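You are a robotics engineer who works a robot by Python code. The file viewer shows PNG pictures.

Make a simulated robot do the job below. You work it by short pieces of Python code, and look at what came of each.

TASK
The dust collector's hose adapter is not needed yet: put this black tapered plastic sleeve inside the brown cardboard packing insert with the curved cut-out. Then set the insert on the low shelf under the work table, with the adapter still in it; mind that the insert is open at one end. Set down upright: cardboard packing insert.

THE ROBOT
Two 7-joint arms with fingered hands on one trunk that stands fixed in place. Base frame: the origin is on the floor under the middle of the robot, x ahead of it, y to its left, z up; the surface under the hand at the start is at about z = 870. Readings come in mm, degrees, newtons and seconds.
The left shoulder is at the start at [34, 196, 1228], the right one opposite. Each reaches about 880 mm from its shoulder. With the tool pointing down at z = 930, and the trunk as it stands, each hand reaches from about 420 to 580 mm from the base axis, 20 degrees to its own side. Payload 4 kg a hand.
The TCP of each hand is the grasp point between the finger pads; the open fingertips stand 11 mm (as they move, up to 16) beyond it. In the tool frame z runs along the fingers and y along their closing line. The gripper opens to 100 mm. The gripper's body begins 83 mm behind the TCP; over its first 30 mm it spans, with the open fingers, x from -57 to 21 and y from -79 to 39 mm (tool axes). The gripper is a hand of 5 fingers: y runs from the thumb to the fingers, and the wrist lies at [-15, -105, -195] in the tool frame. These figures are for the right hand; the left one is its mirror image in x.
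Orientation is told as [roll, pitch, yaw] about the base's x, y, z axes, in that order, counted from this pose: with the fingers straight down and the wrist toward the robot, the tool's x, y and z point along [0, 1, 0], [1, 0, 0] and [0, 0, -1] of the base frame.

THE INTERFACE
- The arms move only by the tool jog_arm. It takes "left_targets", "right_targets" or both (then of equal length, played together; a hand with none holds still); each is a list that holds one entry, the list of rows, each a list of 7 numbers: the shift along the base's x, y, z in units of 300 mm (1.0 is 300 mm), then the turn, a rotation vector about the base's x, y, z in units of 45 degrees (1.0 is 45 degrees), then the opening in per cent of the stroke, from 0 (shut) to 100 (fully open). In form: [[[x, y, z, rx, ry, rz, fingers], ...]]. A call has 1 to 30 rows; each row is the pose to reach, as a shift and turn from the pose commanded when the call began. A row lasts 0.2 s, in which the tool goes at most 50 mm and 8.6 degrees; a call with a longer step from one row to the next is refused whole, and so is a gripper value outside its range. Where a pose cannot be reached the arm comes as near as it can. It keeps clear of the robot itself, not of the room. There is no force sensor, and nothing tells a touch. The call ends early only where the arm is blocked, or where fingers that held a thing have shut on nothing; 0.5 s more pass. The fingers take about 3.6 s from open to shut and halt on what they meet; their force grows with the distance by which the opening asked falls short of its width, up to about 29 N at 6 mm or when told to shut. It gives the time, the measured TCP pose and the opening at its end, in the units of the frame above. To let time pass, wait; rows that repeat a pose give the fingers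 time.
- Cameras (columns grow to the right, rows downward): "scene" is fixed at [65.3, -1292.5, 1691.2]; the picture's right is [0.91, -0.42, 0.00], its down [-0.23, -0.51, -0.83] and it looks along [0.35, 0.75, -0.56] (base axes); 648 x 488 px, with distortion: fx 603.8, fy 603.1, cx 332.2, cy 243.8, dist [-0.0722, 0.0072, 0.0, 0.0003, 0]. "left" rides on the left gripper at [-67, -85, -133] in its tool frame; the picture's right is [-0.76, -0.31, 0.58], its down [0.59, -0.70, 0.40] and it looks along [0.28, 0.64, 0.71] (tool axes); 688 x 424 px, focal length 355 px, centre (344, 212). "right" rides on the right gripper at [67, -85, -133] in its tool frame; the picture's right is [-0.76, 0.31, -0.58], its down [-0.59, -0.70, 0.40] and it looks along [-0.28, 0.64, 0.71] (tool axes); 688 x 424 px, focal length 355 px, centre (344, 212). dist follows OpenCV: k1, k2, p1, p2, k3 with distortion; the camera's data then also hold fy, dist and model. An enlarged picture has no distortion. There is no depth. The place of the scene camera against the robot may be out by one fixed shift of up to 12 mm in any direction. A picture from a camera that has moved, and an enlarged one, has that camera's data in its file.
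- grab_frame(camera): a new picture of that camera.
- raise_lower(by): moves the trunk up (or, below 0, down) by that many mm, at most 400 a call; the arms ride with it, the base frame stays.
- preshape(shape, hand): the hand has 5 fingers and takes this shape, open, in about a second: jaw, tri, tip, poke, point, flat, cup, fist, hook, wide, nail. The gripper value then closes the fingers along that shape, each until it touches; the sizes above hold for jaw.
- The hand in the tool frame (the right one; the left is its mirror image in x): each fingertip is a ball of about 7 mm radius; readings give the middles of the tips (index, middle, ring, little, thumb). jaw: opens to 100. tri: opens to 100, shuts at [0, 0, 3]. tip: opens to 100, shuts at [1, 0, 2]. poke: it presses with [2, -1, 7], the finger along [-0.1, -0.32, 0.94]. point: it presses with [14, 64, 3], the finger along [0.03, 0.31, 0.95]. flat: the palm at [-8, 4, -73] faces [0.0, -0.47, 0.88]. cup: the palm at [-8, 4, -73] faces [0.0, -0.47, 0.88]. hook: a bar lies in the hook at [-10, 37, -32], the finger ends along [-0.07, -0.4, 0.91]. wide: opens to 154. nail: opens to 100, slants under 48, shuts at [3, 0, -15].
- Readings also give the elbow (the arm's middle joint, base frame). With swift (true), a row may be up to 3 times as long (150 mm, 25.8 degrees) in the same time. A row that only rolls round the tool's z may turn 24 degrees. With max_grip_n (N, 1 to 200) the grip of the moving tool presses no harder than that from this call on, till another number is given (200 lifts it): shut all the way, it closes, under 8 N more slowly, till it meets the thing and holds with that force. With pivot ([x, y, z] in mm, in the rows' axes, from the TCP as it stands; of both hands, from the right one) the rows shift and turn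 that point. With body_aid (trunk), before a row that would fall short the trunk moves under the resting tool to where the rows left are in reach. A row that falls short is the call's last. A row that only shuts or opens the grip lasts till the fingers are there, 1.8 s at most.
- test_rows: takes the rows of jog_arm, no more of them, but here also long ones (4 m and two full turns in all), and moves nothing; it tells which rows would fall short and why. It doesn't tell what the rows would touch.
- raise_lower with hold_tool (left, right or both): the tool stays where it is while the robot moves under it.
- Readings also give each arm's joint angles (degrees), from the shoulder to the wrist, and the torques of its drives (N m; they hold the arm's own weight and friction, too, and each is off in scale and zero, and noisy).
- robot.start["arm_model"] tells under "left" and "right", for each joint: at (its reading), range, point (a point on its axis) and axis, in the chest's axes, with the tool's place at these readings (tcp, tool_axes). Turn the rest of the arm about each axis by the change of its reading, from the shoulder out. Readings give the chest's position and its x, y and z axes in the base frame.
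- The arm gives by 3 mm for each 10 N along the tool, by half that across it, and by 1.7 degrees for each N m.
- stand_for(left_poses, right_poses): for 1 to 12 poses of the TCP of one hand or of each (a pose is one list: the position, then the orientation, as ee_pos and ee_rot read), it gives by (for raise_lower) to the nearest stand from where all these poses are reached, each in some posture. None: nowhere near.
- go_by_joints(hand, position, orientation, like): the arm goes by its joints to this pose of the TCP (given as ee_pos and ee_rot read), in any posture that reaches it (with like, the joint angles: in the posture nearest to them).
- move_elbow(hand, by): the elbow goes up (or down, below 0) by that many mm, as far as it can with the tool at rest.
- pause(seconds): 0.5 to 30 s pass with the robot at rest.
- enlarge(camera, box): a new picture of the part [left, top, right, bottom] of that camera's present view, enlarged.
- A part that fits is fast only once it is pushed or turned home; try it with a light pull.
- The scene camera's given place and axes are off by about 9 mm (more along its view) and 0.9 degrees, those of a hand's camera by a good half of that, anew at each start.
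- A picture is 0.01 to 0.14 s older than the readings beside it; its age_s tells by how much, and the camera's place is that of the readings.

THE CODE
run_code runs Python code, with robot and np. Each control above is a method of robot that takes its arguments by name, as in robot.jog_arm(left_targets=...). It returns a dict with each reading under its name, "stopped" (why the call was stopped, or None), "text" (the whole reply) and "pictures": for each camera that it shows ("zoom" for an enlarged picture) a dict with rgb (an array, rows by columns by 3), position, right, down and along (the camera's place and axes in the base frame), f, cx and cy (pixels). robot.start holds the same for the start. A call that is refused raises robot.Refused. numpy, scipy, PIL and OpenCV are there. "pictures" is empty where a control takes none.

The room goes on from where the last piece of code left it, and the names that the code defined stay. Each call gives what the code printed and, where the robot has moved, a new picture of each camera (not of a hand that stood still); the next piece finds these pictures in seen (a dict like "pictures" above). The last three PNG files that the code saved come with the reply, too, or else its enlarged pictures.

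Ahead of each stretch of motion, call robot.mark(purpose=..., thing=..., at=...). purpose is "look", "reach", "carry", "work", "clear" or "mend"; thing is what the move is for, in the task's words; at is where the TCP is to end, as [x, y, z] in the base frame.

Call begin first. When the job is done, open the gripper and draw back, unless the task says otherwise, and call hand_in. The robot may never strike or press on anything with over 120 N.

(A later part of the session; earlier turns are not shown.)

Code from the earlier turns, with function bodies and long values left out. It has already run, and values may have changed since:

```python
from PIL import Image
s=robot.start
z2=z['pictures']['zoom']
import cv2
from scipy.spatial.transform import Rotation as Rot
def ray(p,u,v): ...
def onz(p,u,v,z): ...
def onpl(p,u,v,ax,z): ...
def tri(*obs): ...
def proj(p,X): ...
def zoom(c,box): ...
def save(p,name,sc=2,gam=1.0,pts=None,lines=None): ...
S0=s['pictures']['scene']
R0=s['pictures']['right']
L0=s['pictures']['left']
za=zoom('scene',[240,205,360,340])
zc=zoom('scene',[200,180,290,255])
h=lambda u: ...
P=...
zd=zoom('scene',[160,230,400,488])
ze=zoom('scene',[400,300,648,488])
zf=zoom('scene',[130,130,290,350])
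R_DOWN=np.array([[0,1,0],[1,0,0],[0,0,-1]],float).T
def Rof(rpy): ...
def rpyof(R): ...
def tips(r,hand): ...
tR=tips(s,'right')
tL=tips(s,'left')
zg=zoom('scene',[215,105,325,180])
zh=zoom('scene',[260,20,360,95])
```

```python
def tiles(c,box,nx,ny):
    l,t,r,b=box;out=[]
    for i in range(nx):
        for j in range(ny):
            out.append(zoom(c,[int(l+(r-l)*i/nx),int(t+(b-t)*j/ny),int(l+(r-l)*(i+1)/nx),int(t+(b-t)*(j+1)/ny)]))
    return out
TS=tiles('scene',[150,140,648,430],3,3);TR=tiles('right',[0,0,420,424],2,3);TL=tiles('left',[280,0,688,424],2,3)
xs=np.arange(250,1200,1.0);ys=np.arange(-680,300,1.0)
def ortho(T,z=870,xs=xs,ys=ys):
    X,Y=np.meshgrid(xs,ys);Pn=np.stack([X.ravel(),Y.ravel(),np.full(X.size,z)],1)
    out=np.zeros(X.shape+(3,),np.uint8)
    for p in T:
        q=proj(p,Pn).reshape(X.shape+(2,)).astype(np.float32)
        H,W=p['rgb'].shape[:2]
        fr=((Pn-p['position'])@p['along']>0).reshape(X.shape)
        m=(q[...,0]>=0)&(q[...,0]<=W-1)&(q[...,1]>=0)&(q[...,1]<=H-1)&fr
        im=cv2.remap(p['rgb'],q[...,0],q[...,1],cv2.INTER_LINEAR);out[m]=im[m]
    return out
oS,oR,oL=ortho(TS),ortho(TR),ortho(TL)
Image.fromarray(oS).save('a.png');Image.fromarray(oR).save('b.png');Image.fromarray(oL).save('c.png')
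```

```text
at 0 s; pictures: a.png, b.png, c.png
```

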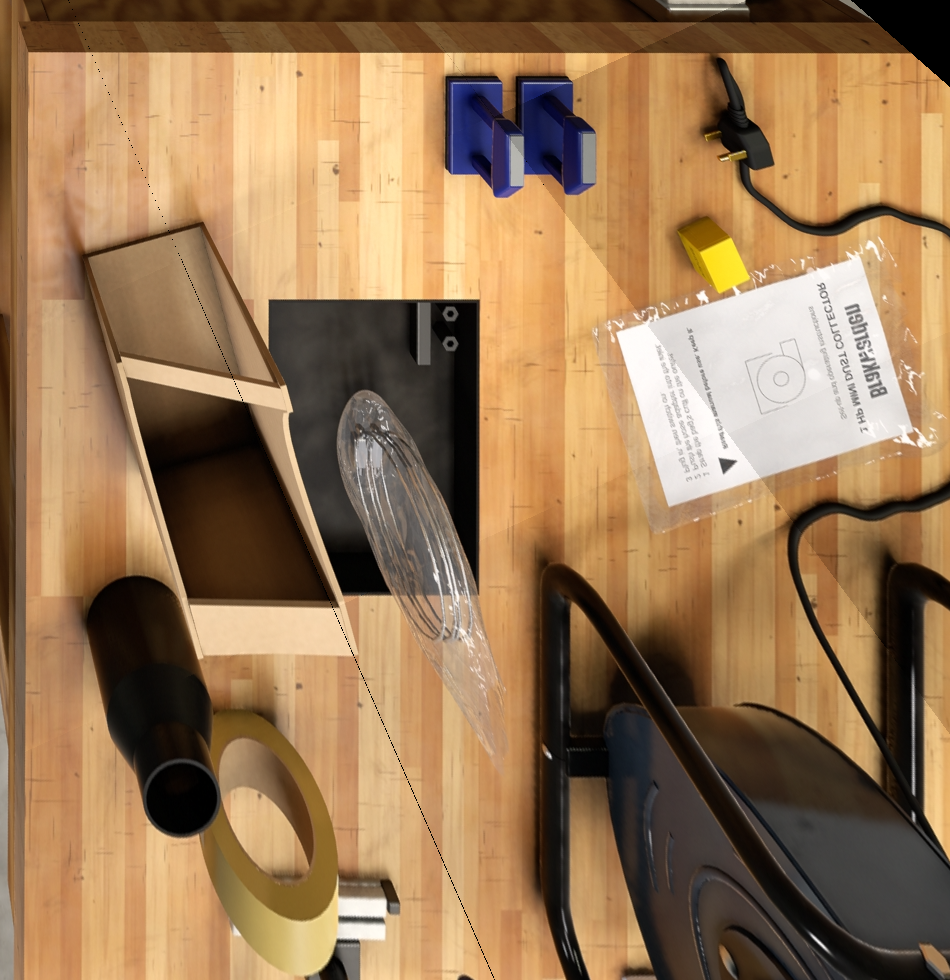

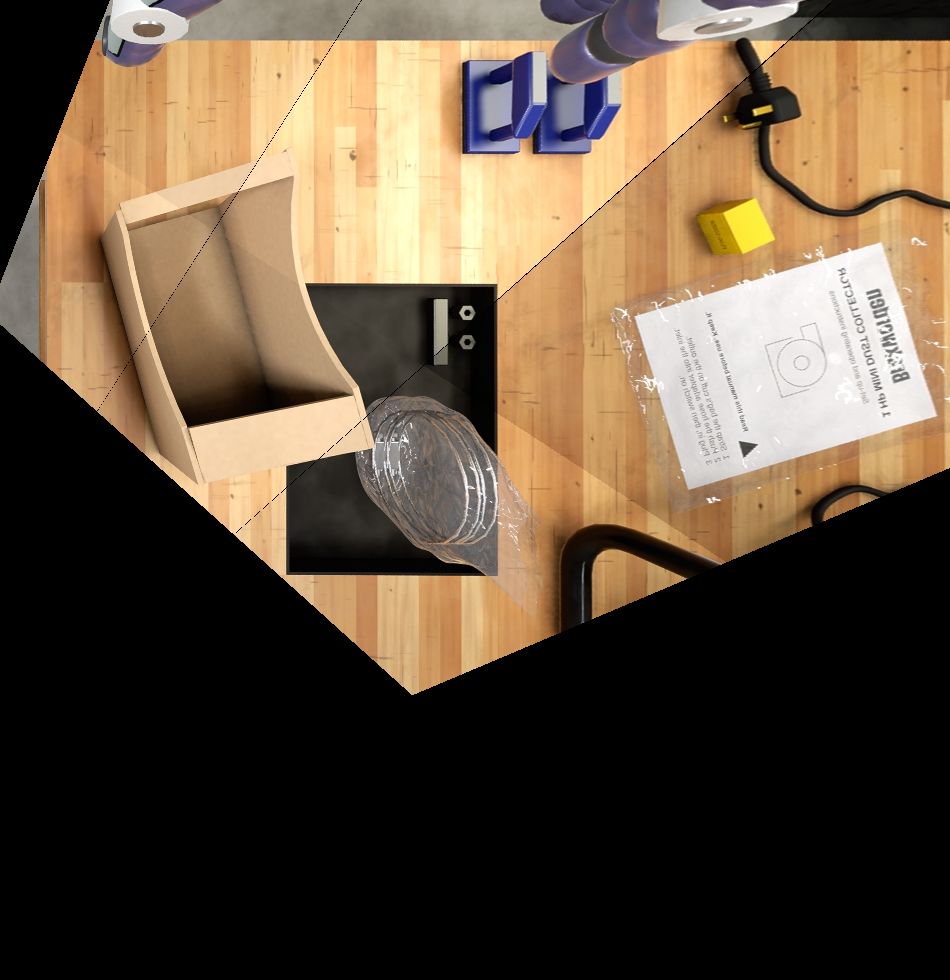

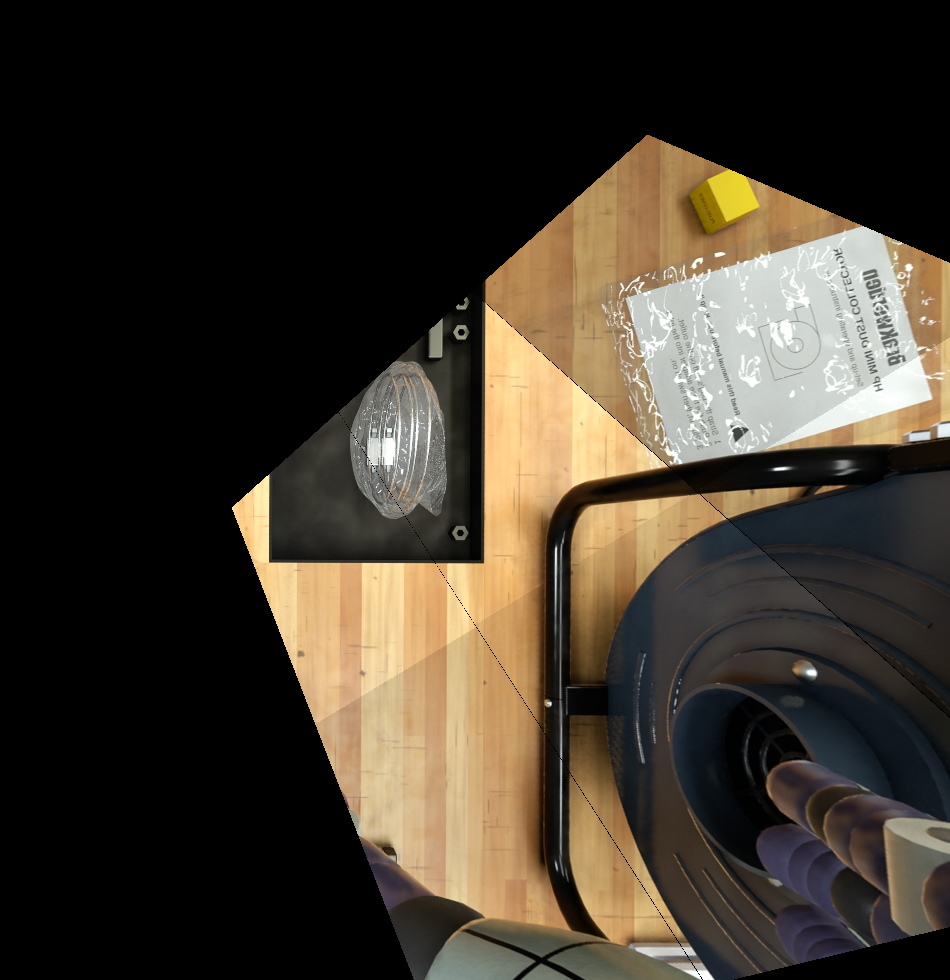

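```python
from scipy.optimize import least_squares
def hp(o):
    g=np.log(cv2.cvtColor(o,cv2.COLOR_RGB2GRAY).astype(np.float32)+10);g=cv2.medianBlur(g,3)
    return cv2.GaussianBlur(g,(0,0),1)-cv2.GaussianBlur(g,(0,0),6)
def match(a,b,pa,pb,w=14,r=5):
    A,B=hp(a),hp(b)
    t=A[pa[1]-w:pa[1]+w+1,pa[0]-w:pa[0]+w+1];S=B[pb[1]-w-r:pb[1]+w+r+1,pb[0]-w-r:pb[0]+w+r+1]
    m=cv2.matchTemplate(S,t,cv2.TM_CCOEFF_NORMED);_,v,_,l=cv2.minMaxLoc(m)
    return (pb[0]+l[0]-r,pb[1]+l[1]-r),round(v,2)
F=[{'S':(479,299),'R':(497,284)},{'S':(479,595),'R':(497,575),'L':(484,562)},{'R':(286,574),'L':(269,562)},
{'S':(335,171),'R':(353,156)},{'S':(329,87),'R':(347,74)},{'S':(287,101),'R':(304,87)},{'S':(330,245),'R':(348,229)},{'S':(544,269),'R':(562,252)},
{'S':(617,330),'R':(636,316),'L':(626,297)},{'S':(668,506),'R':(688,489)},{'S':(862,259),'R':(882,242)},{'S':(916,434),'R':(936,416),'L':(932,399)},
{'S':(728,464),'R':(749,448),'L':(740,434)},{'S':(301,688),'L':(300,653)},{'S':(359,732),'L':(362,699)},{'S':(42,299),'R':(61,282)}]
O={'S':oS,'R':oR,'L':oL};C0={'S':S0,'R':R0,'L':L0}
obs=[] # (cam,dir in world as given, kind, idx)
for i,f in enumerate(F):
    ks=list(f)
    for k in ks[1:]:
        q,v=match(O[ks[0]],O[k],f[ks[0]],f[k],r=3)
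        if v>0.5:f[k]=q
    for k in ks:
        X=np.array([xs[f[k][0]],ys[f[k][1]],870]);d=X-C0[k]['position'];obs.append((k,d/np.linalg.norm(d),'pl',i))
names=list(P)
for i,k in enumerate(names):
    a,b=P[k]
    obs.append(('S',ray(za,h(a[0]),h(a[1]))[1],'3d',i));obs.append(('R',ray(z2,h(b[0]),h(b[1]))[1],'3d',i))
known=[('S',zg,(203,708),tR[4]),('S',zg,(1035,587),tR[1]),('S',zg,(1085,610),tR[2]),('S',zg,(1100,515),tR[3]),('S',zh,(330,675),tL[4]),('S',zh,(935,578),tL[0]),('S',zh,(897,572),tL[1]),
('R',R0,(716,377),tR[0]),('R',R0,(753,414),tR[1]),('R',R0,(802,440),tR[2])]
ci={'S':0,'R':1,'L':2}
def res(x):
    c=x[:18].reshape(3,6);zt=x[18];pl=x[19:19+2*len(F)].reshape(-1,2);p3=x[19+2*len(F):].reshape(-1,3)
    r=[]
    def e(k,d,X,sg):
        o=C0[k]['position']+c[ci[k],:3];d=Rot.from_rotvec(np.radians(c[ci[k],3:])).apply(d)
        v=X-o;return (v-d*(v@d))/sg
    for k,d,kind,i in obs:
        X=np.r_[pl[i],zt+(1 if 8<=i<=12 else 0)] if kind=='pl' else p3[i]
        r+=list(e(k,d,X,0.8))
    for k,p,uv,X in known: r+=list(e(k,ray(p,h(uv[0]),h(uv[1]))[1],X,1.2))
    r+=list(c[0,:3]/9)+list(c[0,3:]/0.6)+list(c[1:,:3].ravel()/3.5)+list(c[1:,3:].ravel()/0.35)+[(zt-870)/5]
    return np.array(r)
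x0=np.r_[np.zeros(18),870,np.array([[xs[list(f.values())[0][0]],ys[list(f.values())[0][1]]] for f in F]).ravel(),np.array([tri((za,h(a[0]),h(a[1])),(z2,h(b[0]),h(b[1])))[0] for a,b in P.values()]).ravel()]
sol=least_squares(res,x0,loss='soft_l1')
np.set_printoptions(precision=2)
cal=sol.x[:18].reshape(3,6);print(cal,sol.x[18],sol.cost,len(sol.fun))
np.set_printoptions(precision=1)
print(sol.x[19:19+2*len(F)].reshape(-1,2))
Q=dict(zip(names,sol.x[19+2*len(F):].reshape(-1,3)))
for k in Q:print(k,Q[k])
print(np.abs(sol.fun).max())
```

```text
[[ 6.19 -8.3  -4.17 -0.45 -0.42 -0.25]
 [-3.62 -3.59  1.83 -0.47  0.25 -0.06]
 [14.5   0.76 -7.6   0.32  0.43 -0.06]] 869.7109112885303 20.866968855276028 217
[[ 740.1 -405.4]
 [ 738.8 -115.4]
 [ 529.6 -114.8]
 [ 596.8 -531.7]
 [ 591.  -614.9]
 [ 549.1 -600.4]
 [ 591.7 -458.6]
 [ 805.3 -435.7]
 [ 877.6 -374.6]
 [ 927.9 -201.4]
 [1123.7 -443.8]
 [1174.4 -273.8]
 [ 988.6 -242.5]
 [ 561.5  -25.1]
 [ 620.7   17.7]
 [ 305.4 -406.3]]
A [ 398.9 -252.1  999. ]
B [ 517.6 -288.4 1021. ]
C [ 392.1 -295.   998.1]
D [ 502.6 -325.2 1021.2]
E [ 458.6 -503.9 1020.8]
F [ 340.9 -463.8  971.9]
G [ 344.9 -450.2  869.6]
H [ 461.  -480.6  871.3]
I [ 459.6 -483.8 1022. ]
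J [ 349.6 -452.5  972.3]
4.142286773218916
at 0 s; pictures: none, as the robot has not moved
```

```python
Rr0=Rof(s['right_ee_rot']);Rl0=Rof(s['left_ee_rot'])
def fix(p,k):
    p=dict(p);c=cal[ci[k]]
    dR=Rot.from_rotvec(np.radians(c[3:])).as_matrix();dp=c[:3]
    if k!='S':
        M0=np.stack([C0[k][a] for a in('right','down','along')],1);M=np.stack([p[a] for a in('right','down','along')],1)
        T=M@np.linalg.inv(M0);dR=T@dR@T.T;dp=T@dp
    p['position']=np.array(p['position'])+dp
    for a in('right','down','along'):p[a]=dR@np.array(p[a])
    return p
Za,Zc,Zd,Ze,Zf,Z2,Sf,Rf=fix(za,'S'),fix(zc,'S'),fix(zd,'S'),fix(ze,'S'),fix(zf,'S'),fix(z2,'R'),fix(S0,'S'),fix(R0,'R')
H=lambda u,v:(h(u),h(v))
print('corner',onz(Zd,*H(661,694),870),'far',onz(Zf,*H(399,124),870))
cy=onz(Zd,*H(661,694),870)
print('under top',onpl(Zd,*H(664,750),1,cy[1]))
for yy in (cy[1],cy[1]+10,cy[1]+20,cy[1]+30,cy[1]+40):
    print(yy,'apron end',onpl(Zd,*H(697,847),1,yy),onpl(Zd,*H(733,836),1,yy),onpl(Zd,*H(692,745),1,yy))
print('edge R',onz(Z2,*H(0,738),870),onz(Z2,*H(225,847),870))
# adapter fit
top=[(367,292),(739,265),(560,186),(540,374),(420,356),(680,341),(440,209),(680,206)]
bot=[(570,879),(440,860),(350,802),(720,851),(820,790)]
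sh=[(306,503),(560,624),(420,606),(700,600),(800,540),(838,470),(340,563)]
nk=[(550,467),(430,448),(680,438),(745,380),(378,405)]
def cres(x):
    cx,cy_,rb,rt,zt,zs,zn=x;r=[]
    for L,z,rr in((top,zt,rt),(bot,870,rb),(sh,zs,rb),(nk,zn,rt)):
        for uv in L:
            X=onz(Zc,*H(*uv),z);r.append(np.hypot(X[0]-cx,X[1]-cy_)-rr)
    return r
so=least_squares(cres,[400,-80,50,33,970,930,950]);print(so.x,np.abs(so.fun).max());AD=so.x
zi=zoom('right',[0,320,180,424]);save(zi,'a.png',2,0.7)
zj=zoom('scene',[255,395,365,488]);save(zj,'b.png',2,0.6)
zk=zoom('scene',[160,290,260,380]);save(zk,'c.png',2,0.6)
```

```text
corner [ 291.3 -649.6  870. ] far [289.1 443.8 870. ]
under top [ 291.3 -649.6  830.9]
-649.5747381319065 apron end [ 305.5 -649.6  750.9] [ 324.5 -649.6  748.8] [ 305.2 -649.6  827.2]
-639.5747381319065 apron end [ 309.1 -639.6  736.6] [ 328.3 -639.6  734.4] [ 308.8 -639.6  814. ]
-629.5747381319065 apron end [ 312.6 -629.6  722.2] [ 332.2 -629.6  720. ] [ 312.4 -629.6  800.8]
-619.5747381319065 apron end [ 316.2 -619.6  707.8] [ 336.1 -619.6  705.6] [ 315.9 -619.6  787.6]
-609.5747381319065 apron end [ 319.8 -609.6  693.4] [ 340.  -609.6  691.2] [ 319.5 -609.6  774.4]
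edge R [ 290.4 -322.   870. ] [ 289.5 -404.3  870. ]
[398.6 -87.9  48.7  34.2 969.6 925.8 950. ] 0.684080052176455
at 0 s; pictures: a.png, b.png, c.png
```

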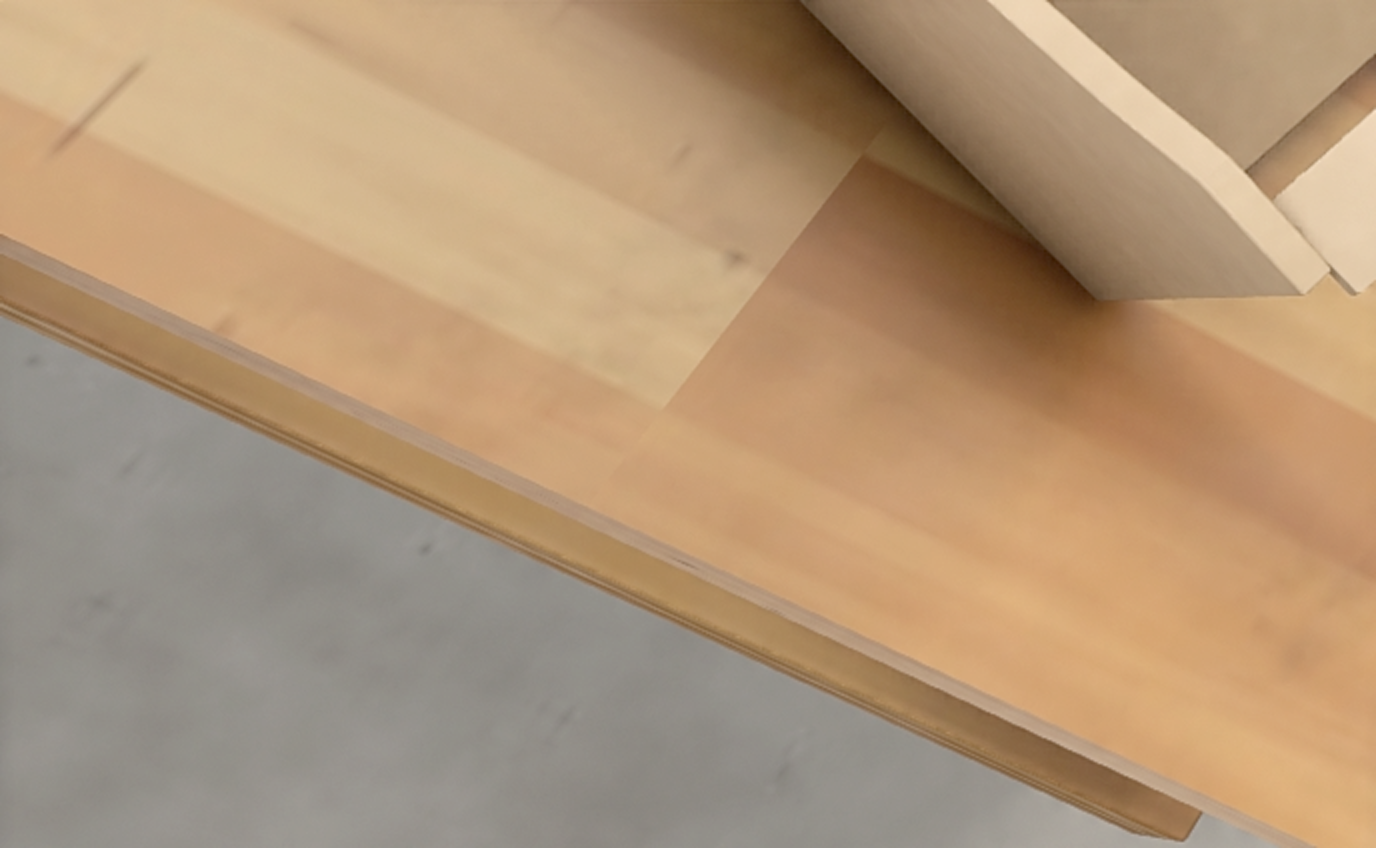

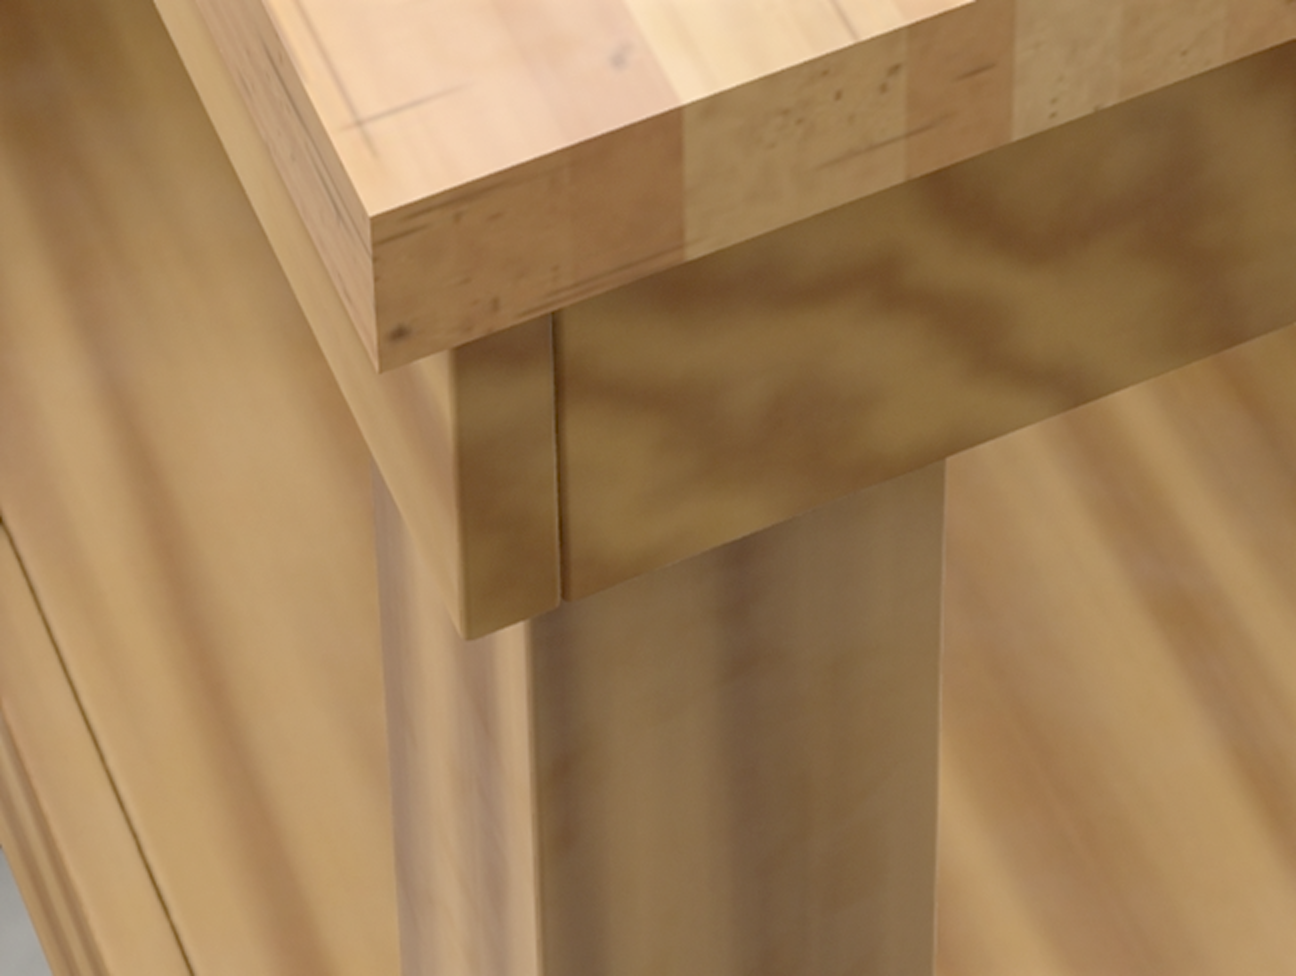

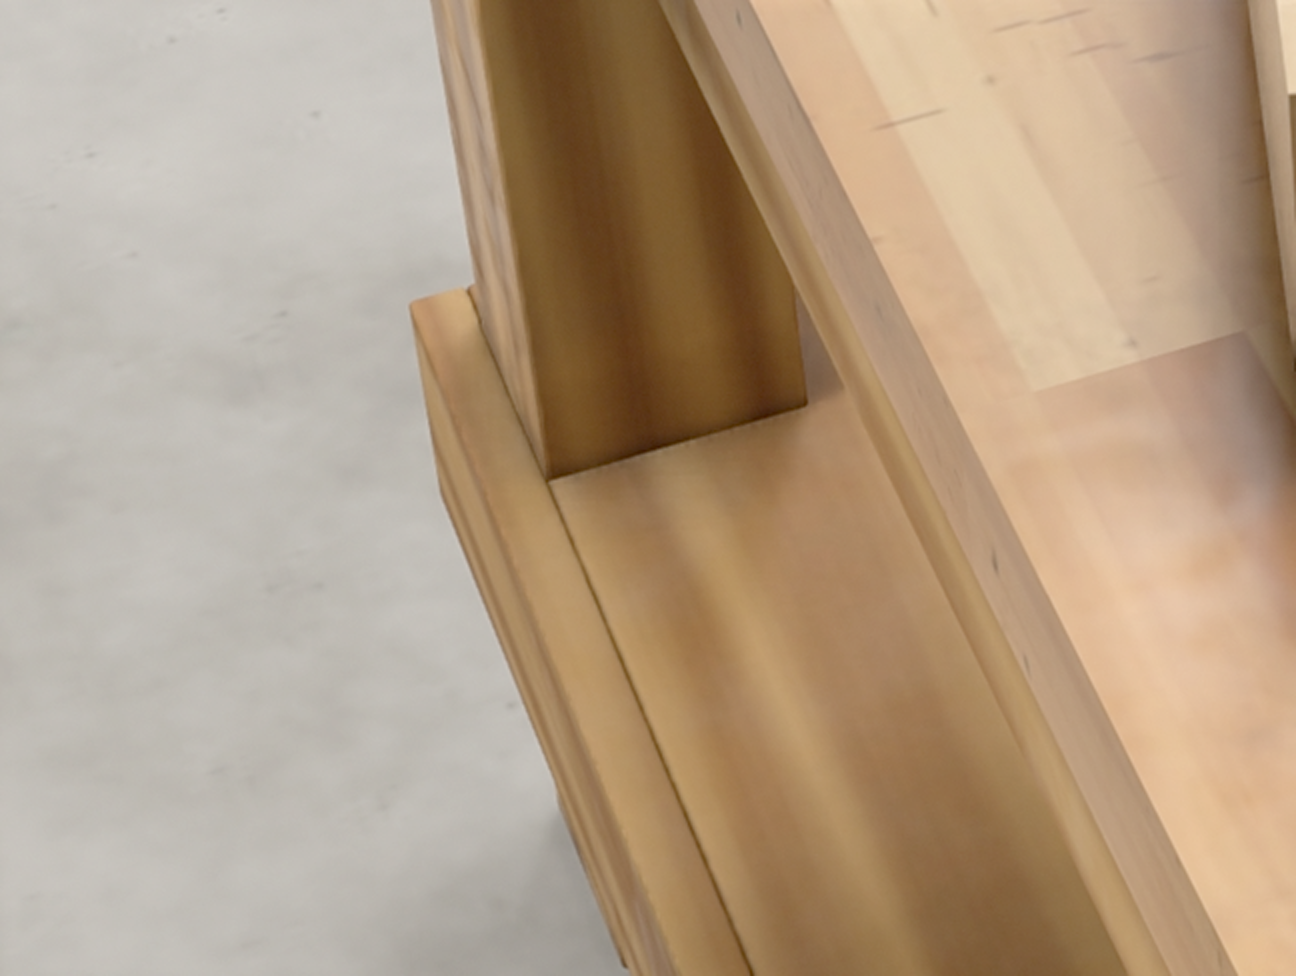

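```python
Zi,Zj,Zk=fix(zi,'R'),fix(zj,'S'),fix(zk,'S')
for xx in (326,330,334): print('leg',onpl(Zk,*H(550,480),0,xx))
for yy in (-620,-610,-600): print('back leg',onpl(Ze,*H(802,797),1,yy))
for zz in (220,240,260,280,300):
    print(zz,'far rail end',onz(Zk,*H(411,303),zz),onz(Zk,*H(470,288),zz),'leg',onz(Zk,*H(550,480),zz),onz(Zk,*H(806,404),zz),'| near end',onz(Zi,*H(1186,840),zz),onz(Zi,*H(0,300),zz),'| back',onz(Ze,*H(802,797),zz),onz(Ze,*H(695,690),zz),onz(Ze,*H(917,745),zz))
print('table back corner',onz(Rf,*H(803,200),870))
# insert frame
ul=Q['A']-Q['F'];ul[2]=0;ul/=np.linalg.norm(ul);u2=Q['B']-Q['E'];u2[2]=0;u2/=np.linalg.norm(u2);ul=(ul+u2)/2;ul/=np.linalg.norm(ul)
uw=np.array([ul[1],-ul[0],0]);RI=np.stack([uw,ul,[0,0,1]],1);OI=np.array([Q['G'][0],Q['G'][1],870])
print(np.degrees(np.arctan2(uw[1],uw[0])))
loc=lambda X:(np.array(X)-OI)@RI
for k in Q:print(k,loc(Q[k]))
def onw(p,u,v,w):
    o,d=ray(p,u,v);t=(w-(o-OI)@uw)/(d@uw);return loc(o+t*d)
print('near wall outer')
for uv in[(46,250),(153,360),(200,430),(260,515),(330,592),(400,660),(470,714),(516,761),(38,360)]:print(onw(Z2,*H(*uv),0))
print('far wall inner')
for uv in[(484,164),(495,177),(530,260),(580,335),(640,392),(700,437),(770,478),(380,280),(650,568)]:print(onw(Z2,*H(*uv),119))
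```

```text
leg [326.  287.6 256.6]
leg [330.  312.6 234.1]
leg [334.  337.6 211.6]
back leg [1105.8 -620.   251.8]
back leg [1121.  -610.   230.7]
back leg [1136.2 -600.   209.6]
220 far rail end [312.1 434.6 220. ] [332.4 433.9 220. ] leg [332.5 328.2 220. ] [420.2 329.3 220. ] | near end [ 313.4 -632.9  220. ] [ 311.4 -234.   220. ] | back [1128.7 -604.9  220. ] [1123.2 -521.   220. ] [1215.  -605.6  220. ]
240 far rail end [308.9 410.9 240. ] [328.9 410.3 240. ] leg [328.9 306.  240. ] [415.5 307.1 240. ] | near end [ 312.5 -629.1  240. ] [ 310.6 -236.9  240. ] | back [1114.3 -614.4  240. ] [1108.9 -531.7  240. ] [1199.4 -615.1  240. ]
260 far rail end [305.6 387.3 260. ] [325.3 386.6 260. ] leg [325.4 283.8 260. ] [410.7 284.9 260. ] | near end [ 311.6 -625.3  260. ] [ 309.7 -239.8  260. ] | back [1099.9 -623.9  260. ] [1094.5 -542.3  260. ] [1183.8 -624.5  260. ]
280 far rail end [302.3 363.6 280. ] [321.7 363.  280. ] leg [321.8 261.6 280. ] [406.  262.7 280. ] | near end [ 310.7 -621.5  280. ] [ 308.9 -242.7  280. ] | back [1085.5 -633.4  280. ] [1080.2 -552.9  280. ] [1168.2 -634.   280. ]
300 far rail end [299.  339.9 300. ] [318.2 339.3 300. ] leg [318.3 239.4 300. ] [401.2 240.4 300. ] | near end [ 309.8 -617.7  300. ] [ 308.  -245.6  300. ] | back [1071.1 -642.9  300. ] [1065.9 -563.6  300. ] [1152.6 -643.5  300. ]
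table back corner [1249.9 -648.8  870. ]
-15.313286513465053
A [ -0.2 205.3 129. ]
B [123.9 201.6 151. ]
C [  4.5 162.1 128.1]
D [119.1 162.2 151.2]
E [123.9 -21.8 150.8]
F [ -0.2 -14.2 101.9]
G [ 0.   0.  -0.4]
H [120.    1.3   1.3]
I [119.5  -2.1 152. ]
J [  5.2  -0.9 102.3]
near wall outer
[  0.  205.4 129.1]
[ -0.  159.9 128.8]
[  0.  138.9 109.1]
[  0.  109.3  85.7]
[ 0.  74.2 79.6]
[-0.  39.6 83.1]
[  0.    8.9 101.1]
[ -0.  -14.3 101.1]
[ -0.  223.1   2.7]
far wall inner
[119.  162.1 151.7]
[119.  156.  151.2]
[119.  128.7 127.3]
[119.   95.3 115.7]
[119.   61.8 120.7]
[119.   31.9 132.7]
[119.    1.6 152.5]
[119. 188.   4.]
[119.    1.5   4.7]
at 0 s; pictures: none, as the robot has not moved
```

```python
AM=s['arm_model']
def fk(hand,q,cp=None,ca=None):
    m=AM[hand];cp=np.array(s['chest position'] if cp is None else cp);ca=np.array(s['chest axes'] if ca is None else ca).T
    R=np.eye(3);t=np.zeros(3);pts=[]
    for i in range(7):
        p=np.array(m['point'][i]);a=np.array(m['axis'][i]);pts.append(R@p+t)
        Ri=Rot.from_rotvec(a/np.linalg.norm(a)*np.radians(q[i]-m['at'][i])).as_matrix()
        t=t+R@(p-Ri@p);R=R@Ri
    tcp=R@np.array(m['tcp'])+t;T=R@np.array(m['tool_axes']).T
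    return ca@tcp+cp,ca@T,np.array(pts)@ca.T+cp
for hd in('left','right'):
    a=fk(hd,AM[hd]['at']);print(a[0],a[2])
def ik(hand,pos,R,q0,dz=0,w=0.02):
    cp=np.array(s['chest position'])+[0,0,dz];rg=np.array(AM[hand]['range'])
    q0=np.clip(q0,rg[:,0]+.1,rg[:,1]-.1)
    def f(q):
        p,T,_=fk(hand,q,cp);return np.r_[p-pos,200*Rot.from_matrix(T@R.T).as_rotvec(),w*(q-q0)]
    so=least_squares(f,q0,bounds=(rg[:,0],rg[:,1]));return so.x,np.linalg.norm(so.fun[:6]),fk(hand,so.x,cp)[2]
W=lambda w,l,z:OI+RI@np.array([w,l,z],float)
print(W(61,100,95),W(121.5,82,95))
q=np.array(AM['right']['at'])
for nm,p,r,dz in[('above',[399,-88,1040],[0,0,0],0),('grasp',[399,-88,965],[0,0,0],0),('over',W(61,100,275),[0,0,-60],0),('in',W(61,100,100),[0,0,-60],0),('pinch',W(121.5,82,97),[0,8,-15],0),('back',[215,-520,1000],[0,8,-15],0),('down',[215,-480,400],[0,8,-10],-400),('in',[490,-330,330],[0,8,0],-400)]:
    q,e,pts=ik('right',np.array(p,float),Rof(r),q,dz);print(nm,q,round(e,1),'elb',pts[3],'wr',pts[5])
print(robot.stand_for(right_poses=[[490,-330,330,0,8,0],[215,-480,400,0,8,-10],[215,-520,600,0,8,-15]])['text'])
zl=zoom('scene',[0,150,220,488]);Zl=fix(zl,'S')
save(Zl,'a.png',2,0.8,pts=[[0,0,z] for z in range(0,1300,100)])
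zm=zoom('scene',[0,0,330,250]);save(zm,'b.png',2,0.8)
```

```text
[ 590.8  -71.4 1264.5] [[  33.   125.3 1228. ]
 [  33.   196.3 1227.9]
 [ 135.3  185.3 1223.4]
 [ 372.9  140.6 1236.4]
 [ 428.8   79.2 1302.2]
 [ 485.7  -56.5 1459.5]
 [ 518.8  -56.4 1415.5]]
[ 347.7 -469.6 1273.2] [[  33.  -125.1 1228. ]
 [  33.  -196.1 1228. ]
 [  -2.7 -285.  1265.7]
 [ -58.8 -497.8 1366.6]
 [  37.1 -511.6 1409.2]
 [ 242.5 -484.5 1468.2]
 [ 275.6 -484.5 1424.3]]
[ 430.1 -369.8  965. ] [ 483.7 -403.2  965. ]
above [  62.9   39.   -57.5  141.3   44.3 -112.7   77.5] 0.0 elb [ 286.8 -392.  1101.9] wr [ 293.9 -103.  1235. ]
grasp [  54.7   42.2  -65.6  139.8   31.3 -103.6   77.3] 0.0 elb [ 256.  -405.9 1070.1] wr [ 293.9 -103.  1160. ]
over [ 104.2   72.9  -81.9  124.6   66.5 -115.   100.7] 0.0 elb [ 159.2 -515.3 1258.1] wr [ 364.6 -286.3 1340. ]
in [ 86.2  74.6 -94.8 127.1  48.  -97.3 113.3] 0.0 elb [ 152.5 -518.9 1211.9] wr [ 364.6 -286.3 1165. ]
pinch [ 87.2  80.5 -93.  110.5  63.5 -63.1  52.1] 0.0 elb [ 119.1 -529.6 1218.2] wr [ 405.5 -397.7 1174.7]
back [ 89.2 132.6 -92.7 129.9  81.3 -56.2  14.7] 0.0 elb [-176.7 -469.2 1239.1] wr [ 136.7 -514.5 1207.7]
down [ 112.   130.1 -140.1  121.8   49.5  -40.7   18.9] 0.0 elb [-153.8 -471.1  737.6] wr [ 136.5 -481.4  607.7]
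in [  74.2   59.1 -116.5   92.5   38.   -31.7   70.4] 0.0 elb [ 218.1 -476.6  752.1] wr [ 413.  -345.   537.7]
by: -300.0
at 0 s; pictures: scene, a.png, b.png
```

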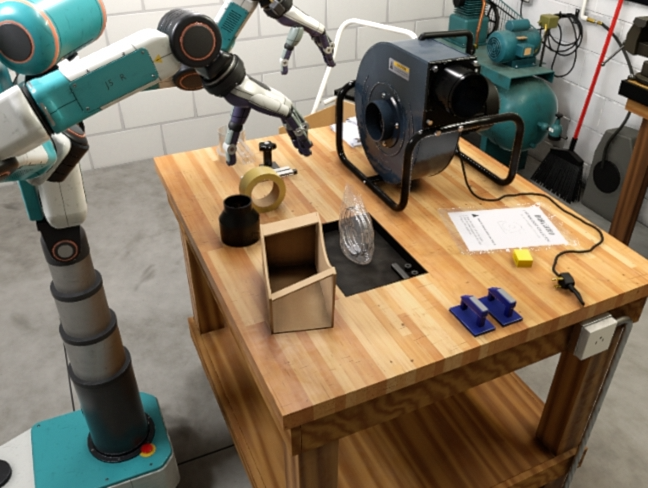

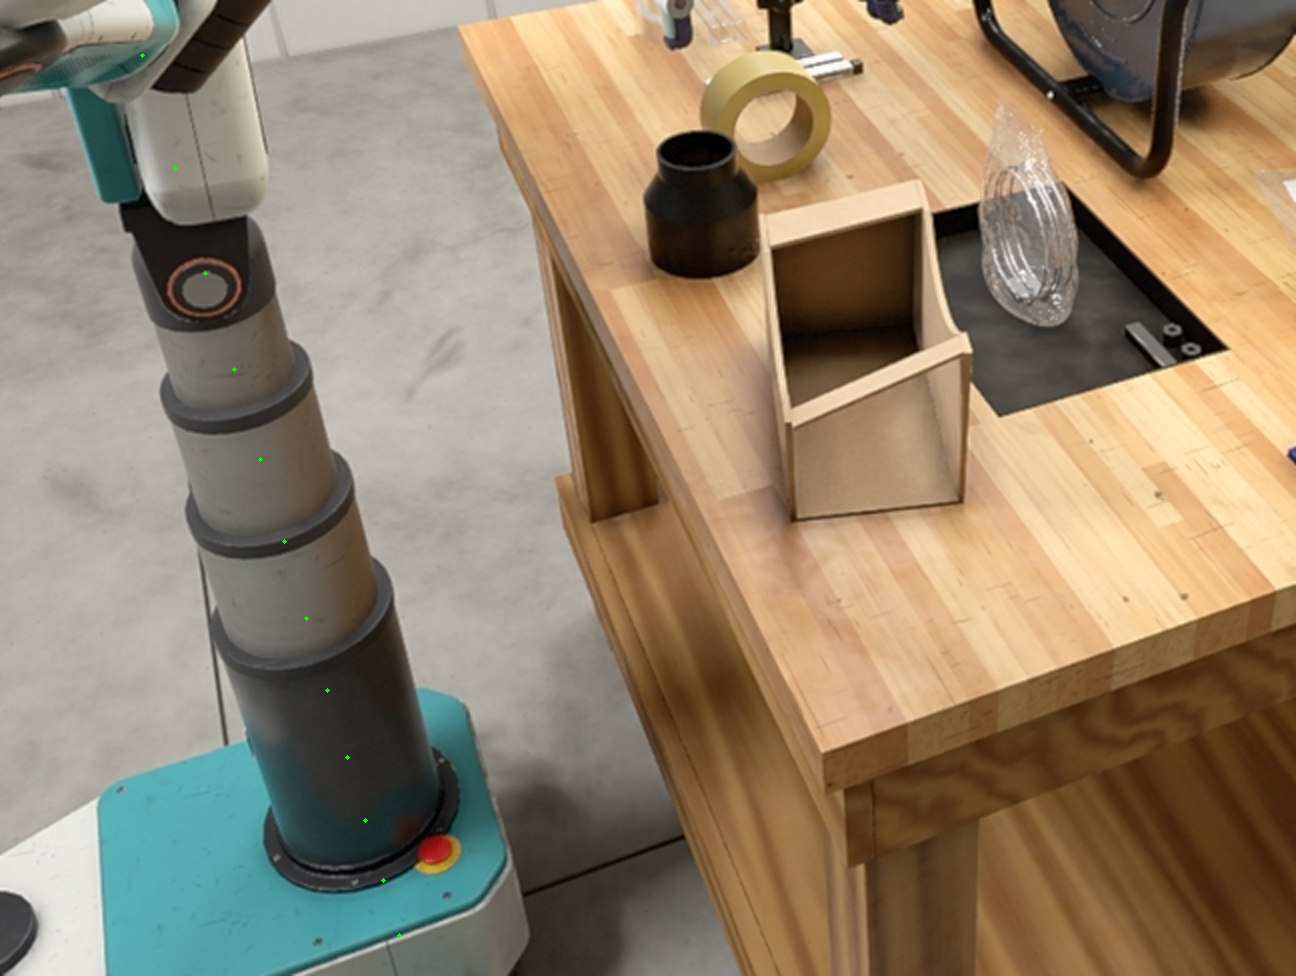

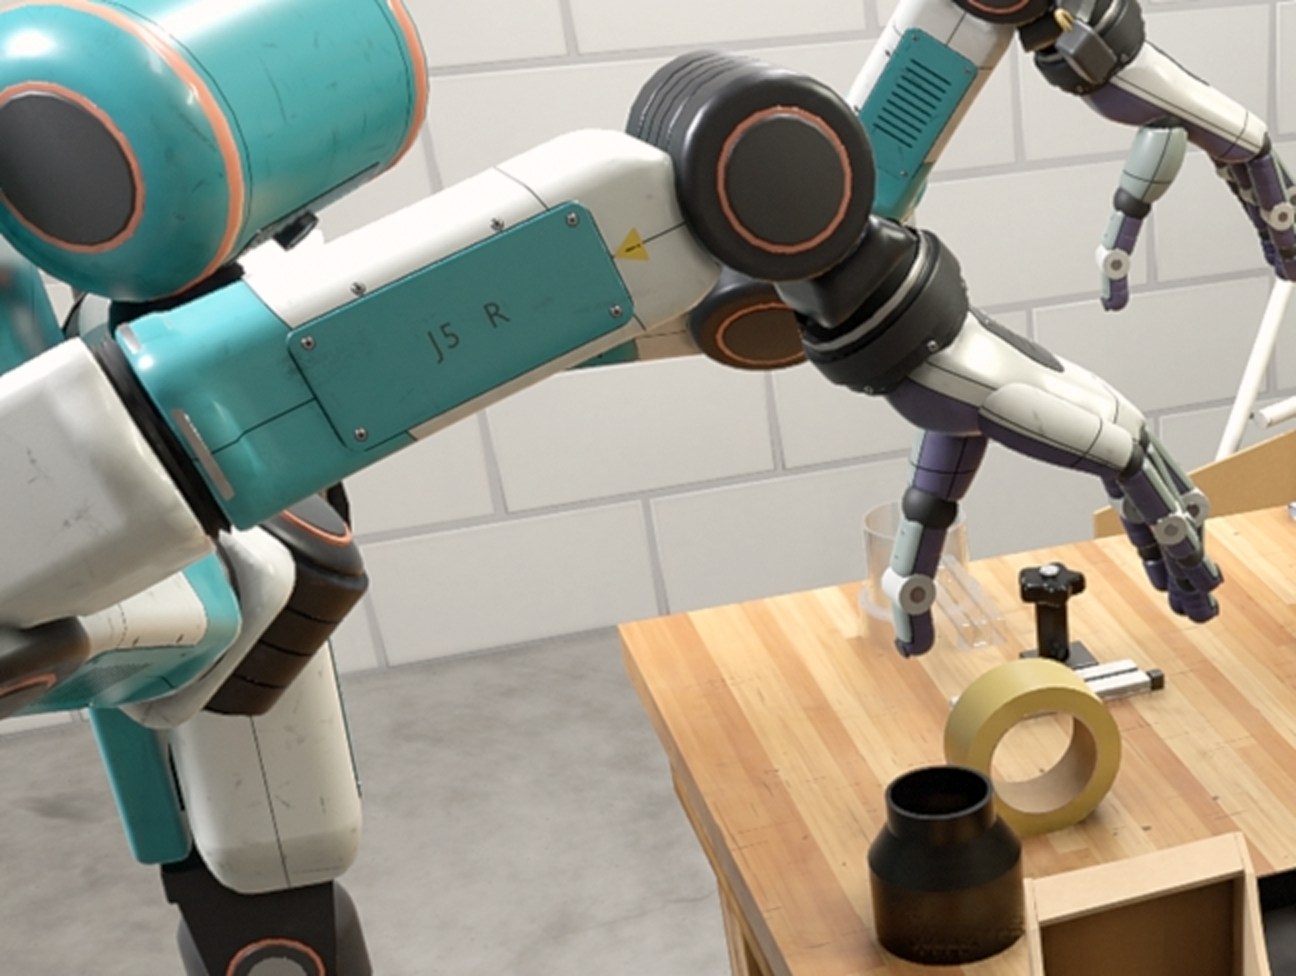

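```python
from scipy.ndimage import gaussian_filter1d
from scipy.spatial.transform import Slerp
CMD={hd:[np.array(s[hd+'_ee_pos'],float),Rof(s[hd+'_ee_rot']),100.0] for hd in('left','right')}
last=s
def plan(hand,wps,v=40,w=7,n=None,blend=30,start=None,ramp=3):
    c=start or CMD[hand]
    Ps=[c[0]];Rs=[c[1]];Gs=[c[2]]
    for p,r,g in wps:
        Ps.append(np.array(p,float));Rs.append(Rs[-1] if r is None else (Rof(r) if np.ndim(r)==1 else r));Gs.append(Gs[-1] if g is None else g)
    T=[0]
    for i in range(1,len(Ps)):
        T.append(T[-1]+max(np.linalg.norm(Ps[i]-Ps[i-1])/v,np.degrees(Rot.from_matrix(Rs[i]@Rs[i-1].T).magnitude())/w,1e-2))
    T=np.array(T);N=601;t=np.linspace(0,T[-1],N)
    RV=np.array([Rot.from_matrix(R@c[1].T).as_rotvec() for R in Rs])
    A=np.c_[np.array(Ps)-c[0],RV,Gs];D=np.stack([np.interp(t,T,A[:,k]) for k in range(7)],1)
    if len(wps)>1 and blend>0:
        E=np.r_[2*D[0]-D[:0:-1],D,2*D[-1]-D[-2::-1]];D=gaussian_filter1d(E,blend/v/T[-1]*N,axis=0)[N-1:2*N-1]
    if n is None:n=int(np.ceil(T[-1]+ramp-1))
    k=np.arange(n);sp=np.minimum(1,np.minimum(k+1,n-k)/ramp);u=np.cumsum(sp)/sp.sum()*T[-1]
    X=np.stack([np.interp(u,t,D[:,k]) for k in range(7)],1);X[-1]=A[-1]
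    rows=np.c_[X[:,:3]/300,np.degrees(X[:,3:6])/45,np.clip(X[:,6],0,100)]
    return rows.tolist(),[Ps[-1],Rs[-1],float(Gs[-1])]
def show(r,hands=('right',)):
    print('t',r.get('time_s'),'stopped',r['stopped'])
    for hd in hands:
        for k in('ee_pos','ee_rot','width','fingertips','joint angles','joint torques','elbow'):print(' ',hd,k,r.get(hd+'_'+k))
    print('  chest',r.get('chest position'),r.get('trunk travel left (down, up)'),r.get('chest axes'))
def go(right=None,left=None,test=False,**kw):
    global last
    a={}
    if right:a['right_targets']=[right[0]]
    if left:a['left_targets']=[left[0]]
    if test:
        r=robot.test_rows(**a);print(r['text']);return r
    r=robot.jog_arm(**a,**kw);last=r
    if right:CMD['right']=right[1]
    if left:CMD['left']=left[1]
    show(r,[hd for hd,x in(('right',right),('left',left)) if x])
    if r['stopped']:print(r['text'])
    return r
pl=plan('left',[([470,330,1250],[0,0,15],None),([200,570,1180],[0,0,55],None)],v=44,blend=80)
n=len(pl[0])
pr=plan('right',[([392,-170,1150],[0,0,28],None),([399,-88,1030],[0,0,30],None)],n=n,blend=50)
print(n);r=go(pr,pl,test=True);print(r.keys())
print('tape',onz(Zf,*H(890,368),870),'tube',onz(Zf,*H(740,150),870))
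```

```text
20
every row is in reach
left fingertips at the last pose, as now bent (base frame): [[236.0, 612.0, 1181.0], [223.0, 623.0, 1177.0], [210.0, 634.0, 1181.0], [195.0, 638.0, 1202.0], [166.0, 523.0, 1178.0]]
right fingertips at the last pose, as now bent (base frame): [[442.0, -55.0, 1031.0], [452.0, -69.0, 1027.0], [461.0, -83.0, 1031.0], [465.0, -98.0, 1052.0], [347.0, -117.0, 1028.0]]
dict_keys(['stopped', 'text', 'every row is in reach', 'left fingertips at the last pose, as now bent (base frame)', 'right fingertips at the last pose, as now bent (base frame)', 'pictures'])
tape [489.4  -5.1 870. ] tube [493.4 309.3 870. ]
at 0 s; pictures: scene
```

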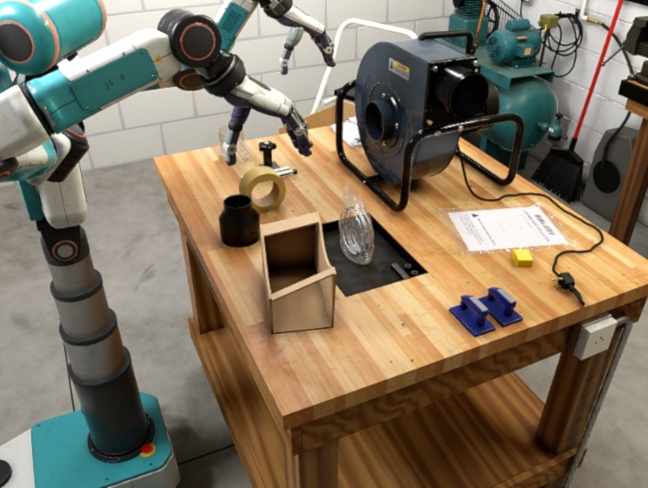

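```python
robot.mark(purpose='reach',thing='hose adapter',at=[399,-88,965])
r=go(pr,pl)
def cyl(c,z0=870):
    a=np.linspace(0,2*np.pi,40)
    return [np.c_[c[0]+rr*np.cos(a),c[1]+rr*np.sin(a),np.full(40,z0+zz)] for rr,zz in((48.7,0),(48.7,55.8),(34.2,80),(34.2,99.6))]
r1=r;R1=robot.grab_frame(camera='right')['pictures']['right']
save(fix(R1,'R'),'a.png',2,0.7,pts=tips(r,'right'),lines=cyl(AD))
zn=zoom('scene',[190,140,310,255]);save(fix(zn,'S'),'b.png',2,0.7,pts=tips(r,'right'),lines=cyl(AD))
```

```text
t 4.5 stopped None
  right ee_pos [397.8, -86.9, 1030.7]
  right ee_rot [0.2, 0.0, 29.9]
  right width 99.7
  right fingertips [[6.5, 55.9, 0.6], [-10.7, 57.4, 3.9], [-28.7, 56.4, 0.2], [-42.8, 53.2, -20.6], [-0.7, -58.2, 3.5]]
  right joint angles [-43.2, 138.1, 40.1, 140.1, 53.9, -40.5, 82.9]
  right joint torques [8.47, 2.24, 4.57, -1.1, -0.4, 0.15, -0.06]
  right elbow [239.4, -411.7, 1399.2]
  left ee_pos [199.9, 570.0, 1179.7]
  left ee_rot [-0.3, 0.1, 54.9]
  left width 99.5
  left fingertips [[-6.9, 55.3, 0.1], [11.5, 57.3, 4.4], [28.4, 57.8, -0.1], [42.9, 53.3, -20.8], [-0.2, -58.0, 2.8]]
  left joint angles [99.6, 126.9, -63.1, 128.1, 76.7, -95.8, 50.2]
  left joint torques [-4.32, -5.02, 6.23, -0.8, -0.51, 0.52, -0.24]
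  left elbow [-148.8, 487.2, 1222.3]
  chest [13.3, 0.3, 1228.6] [-426.0, 321.0] [[0.9989, 0.0, -0.046], [0.0, 1.0, -0.0001], [0.046, 0.0001, 0.9989]]
at 4 s; pictures: scene, right, left, a.png, b.png
```

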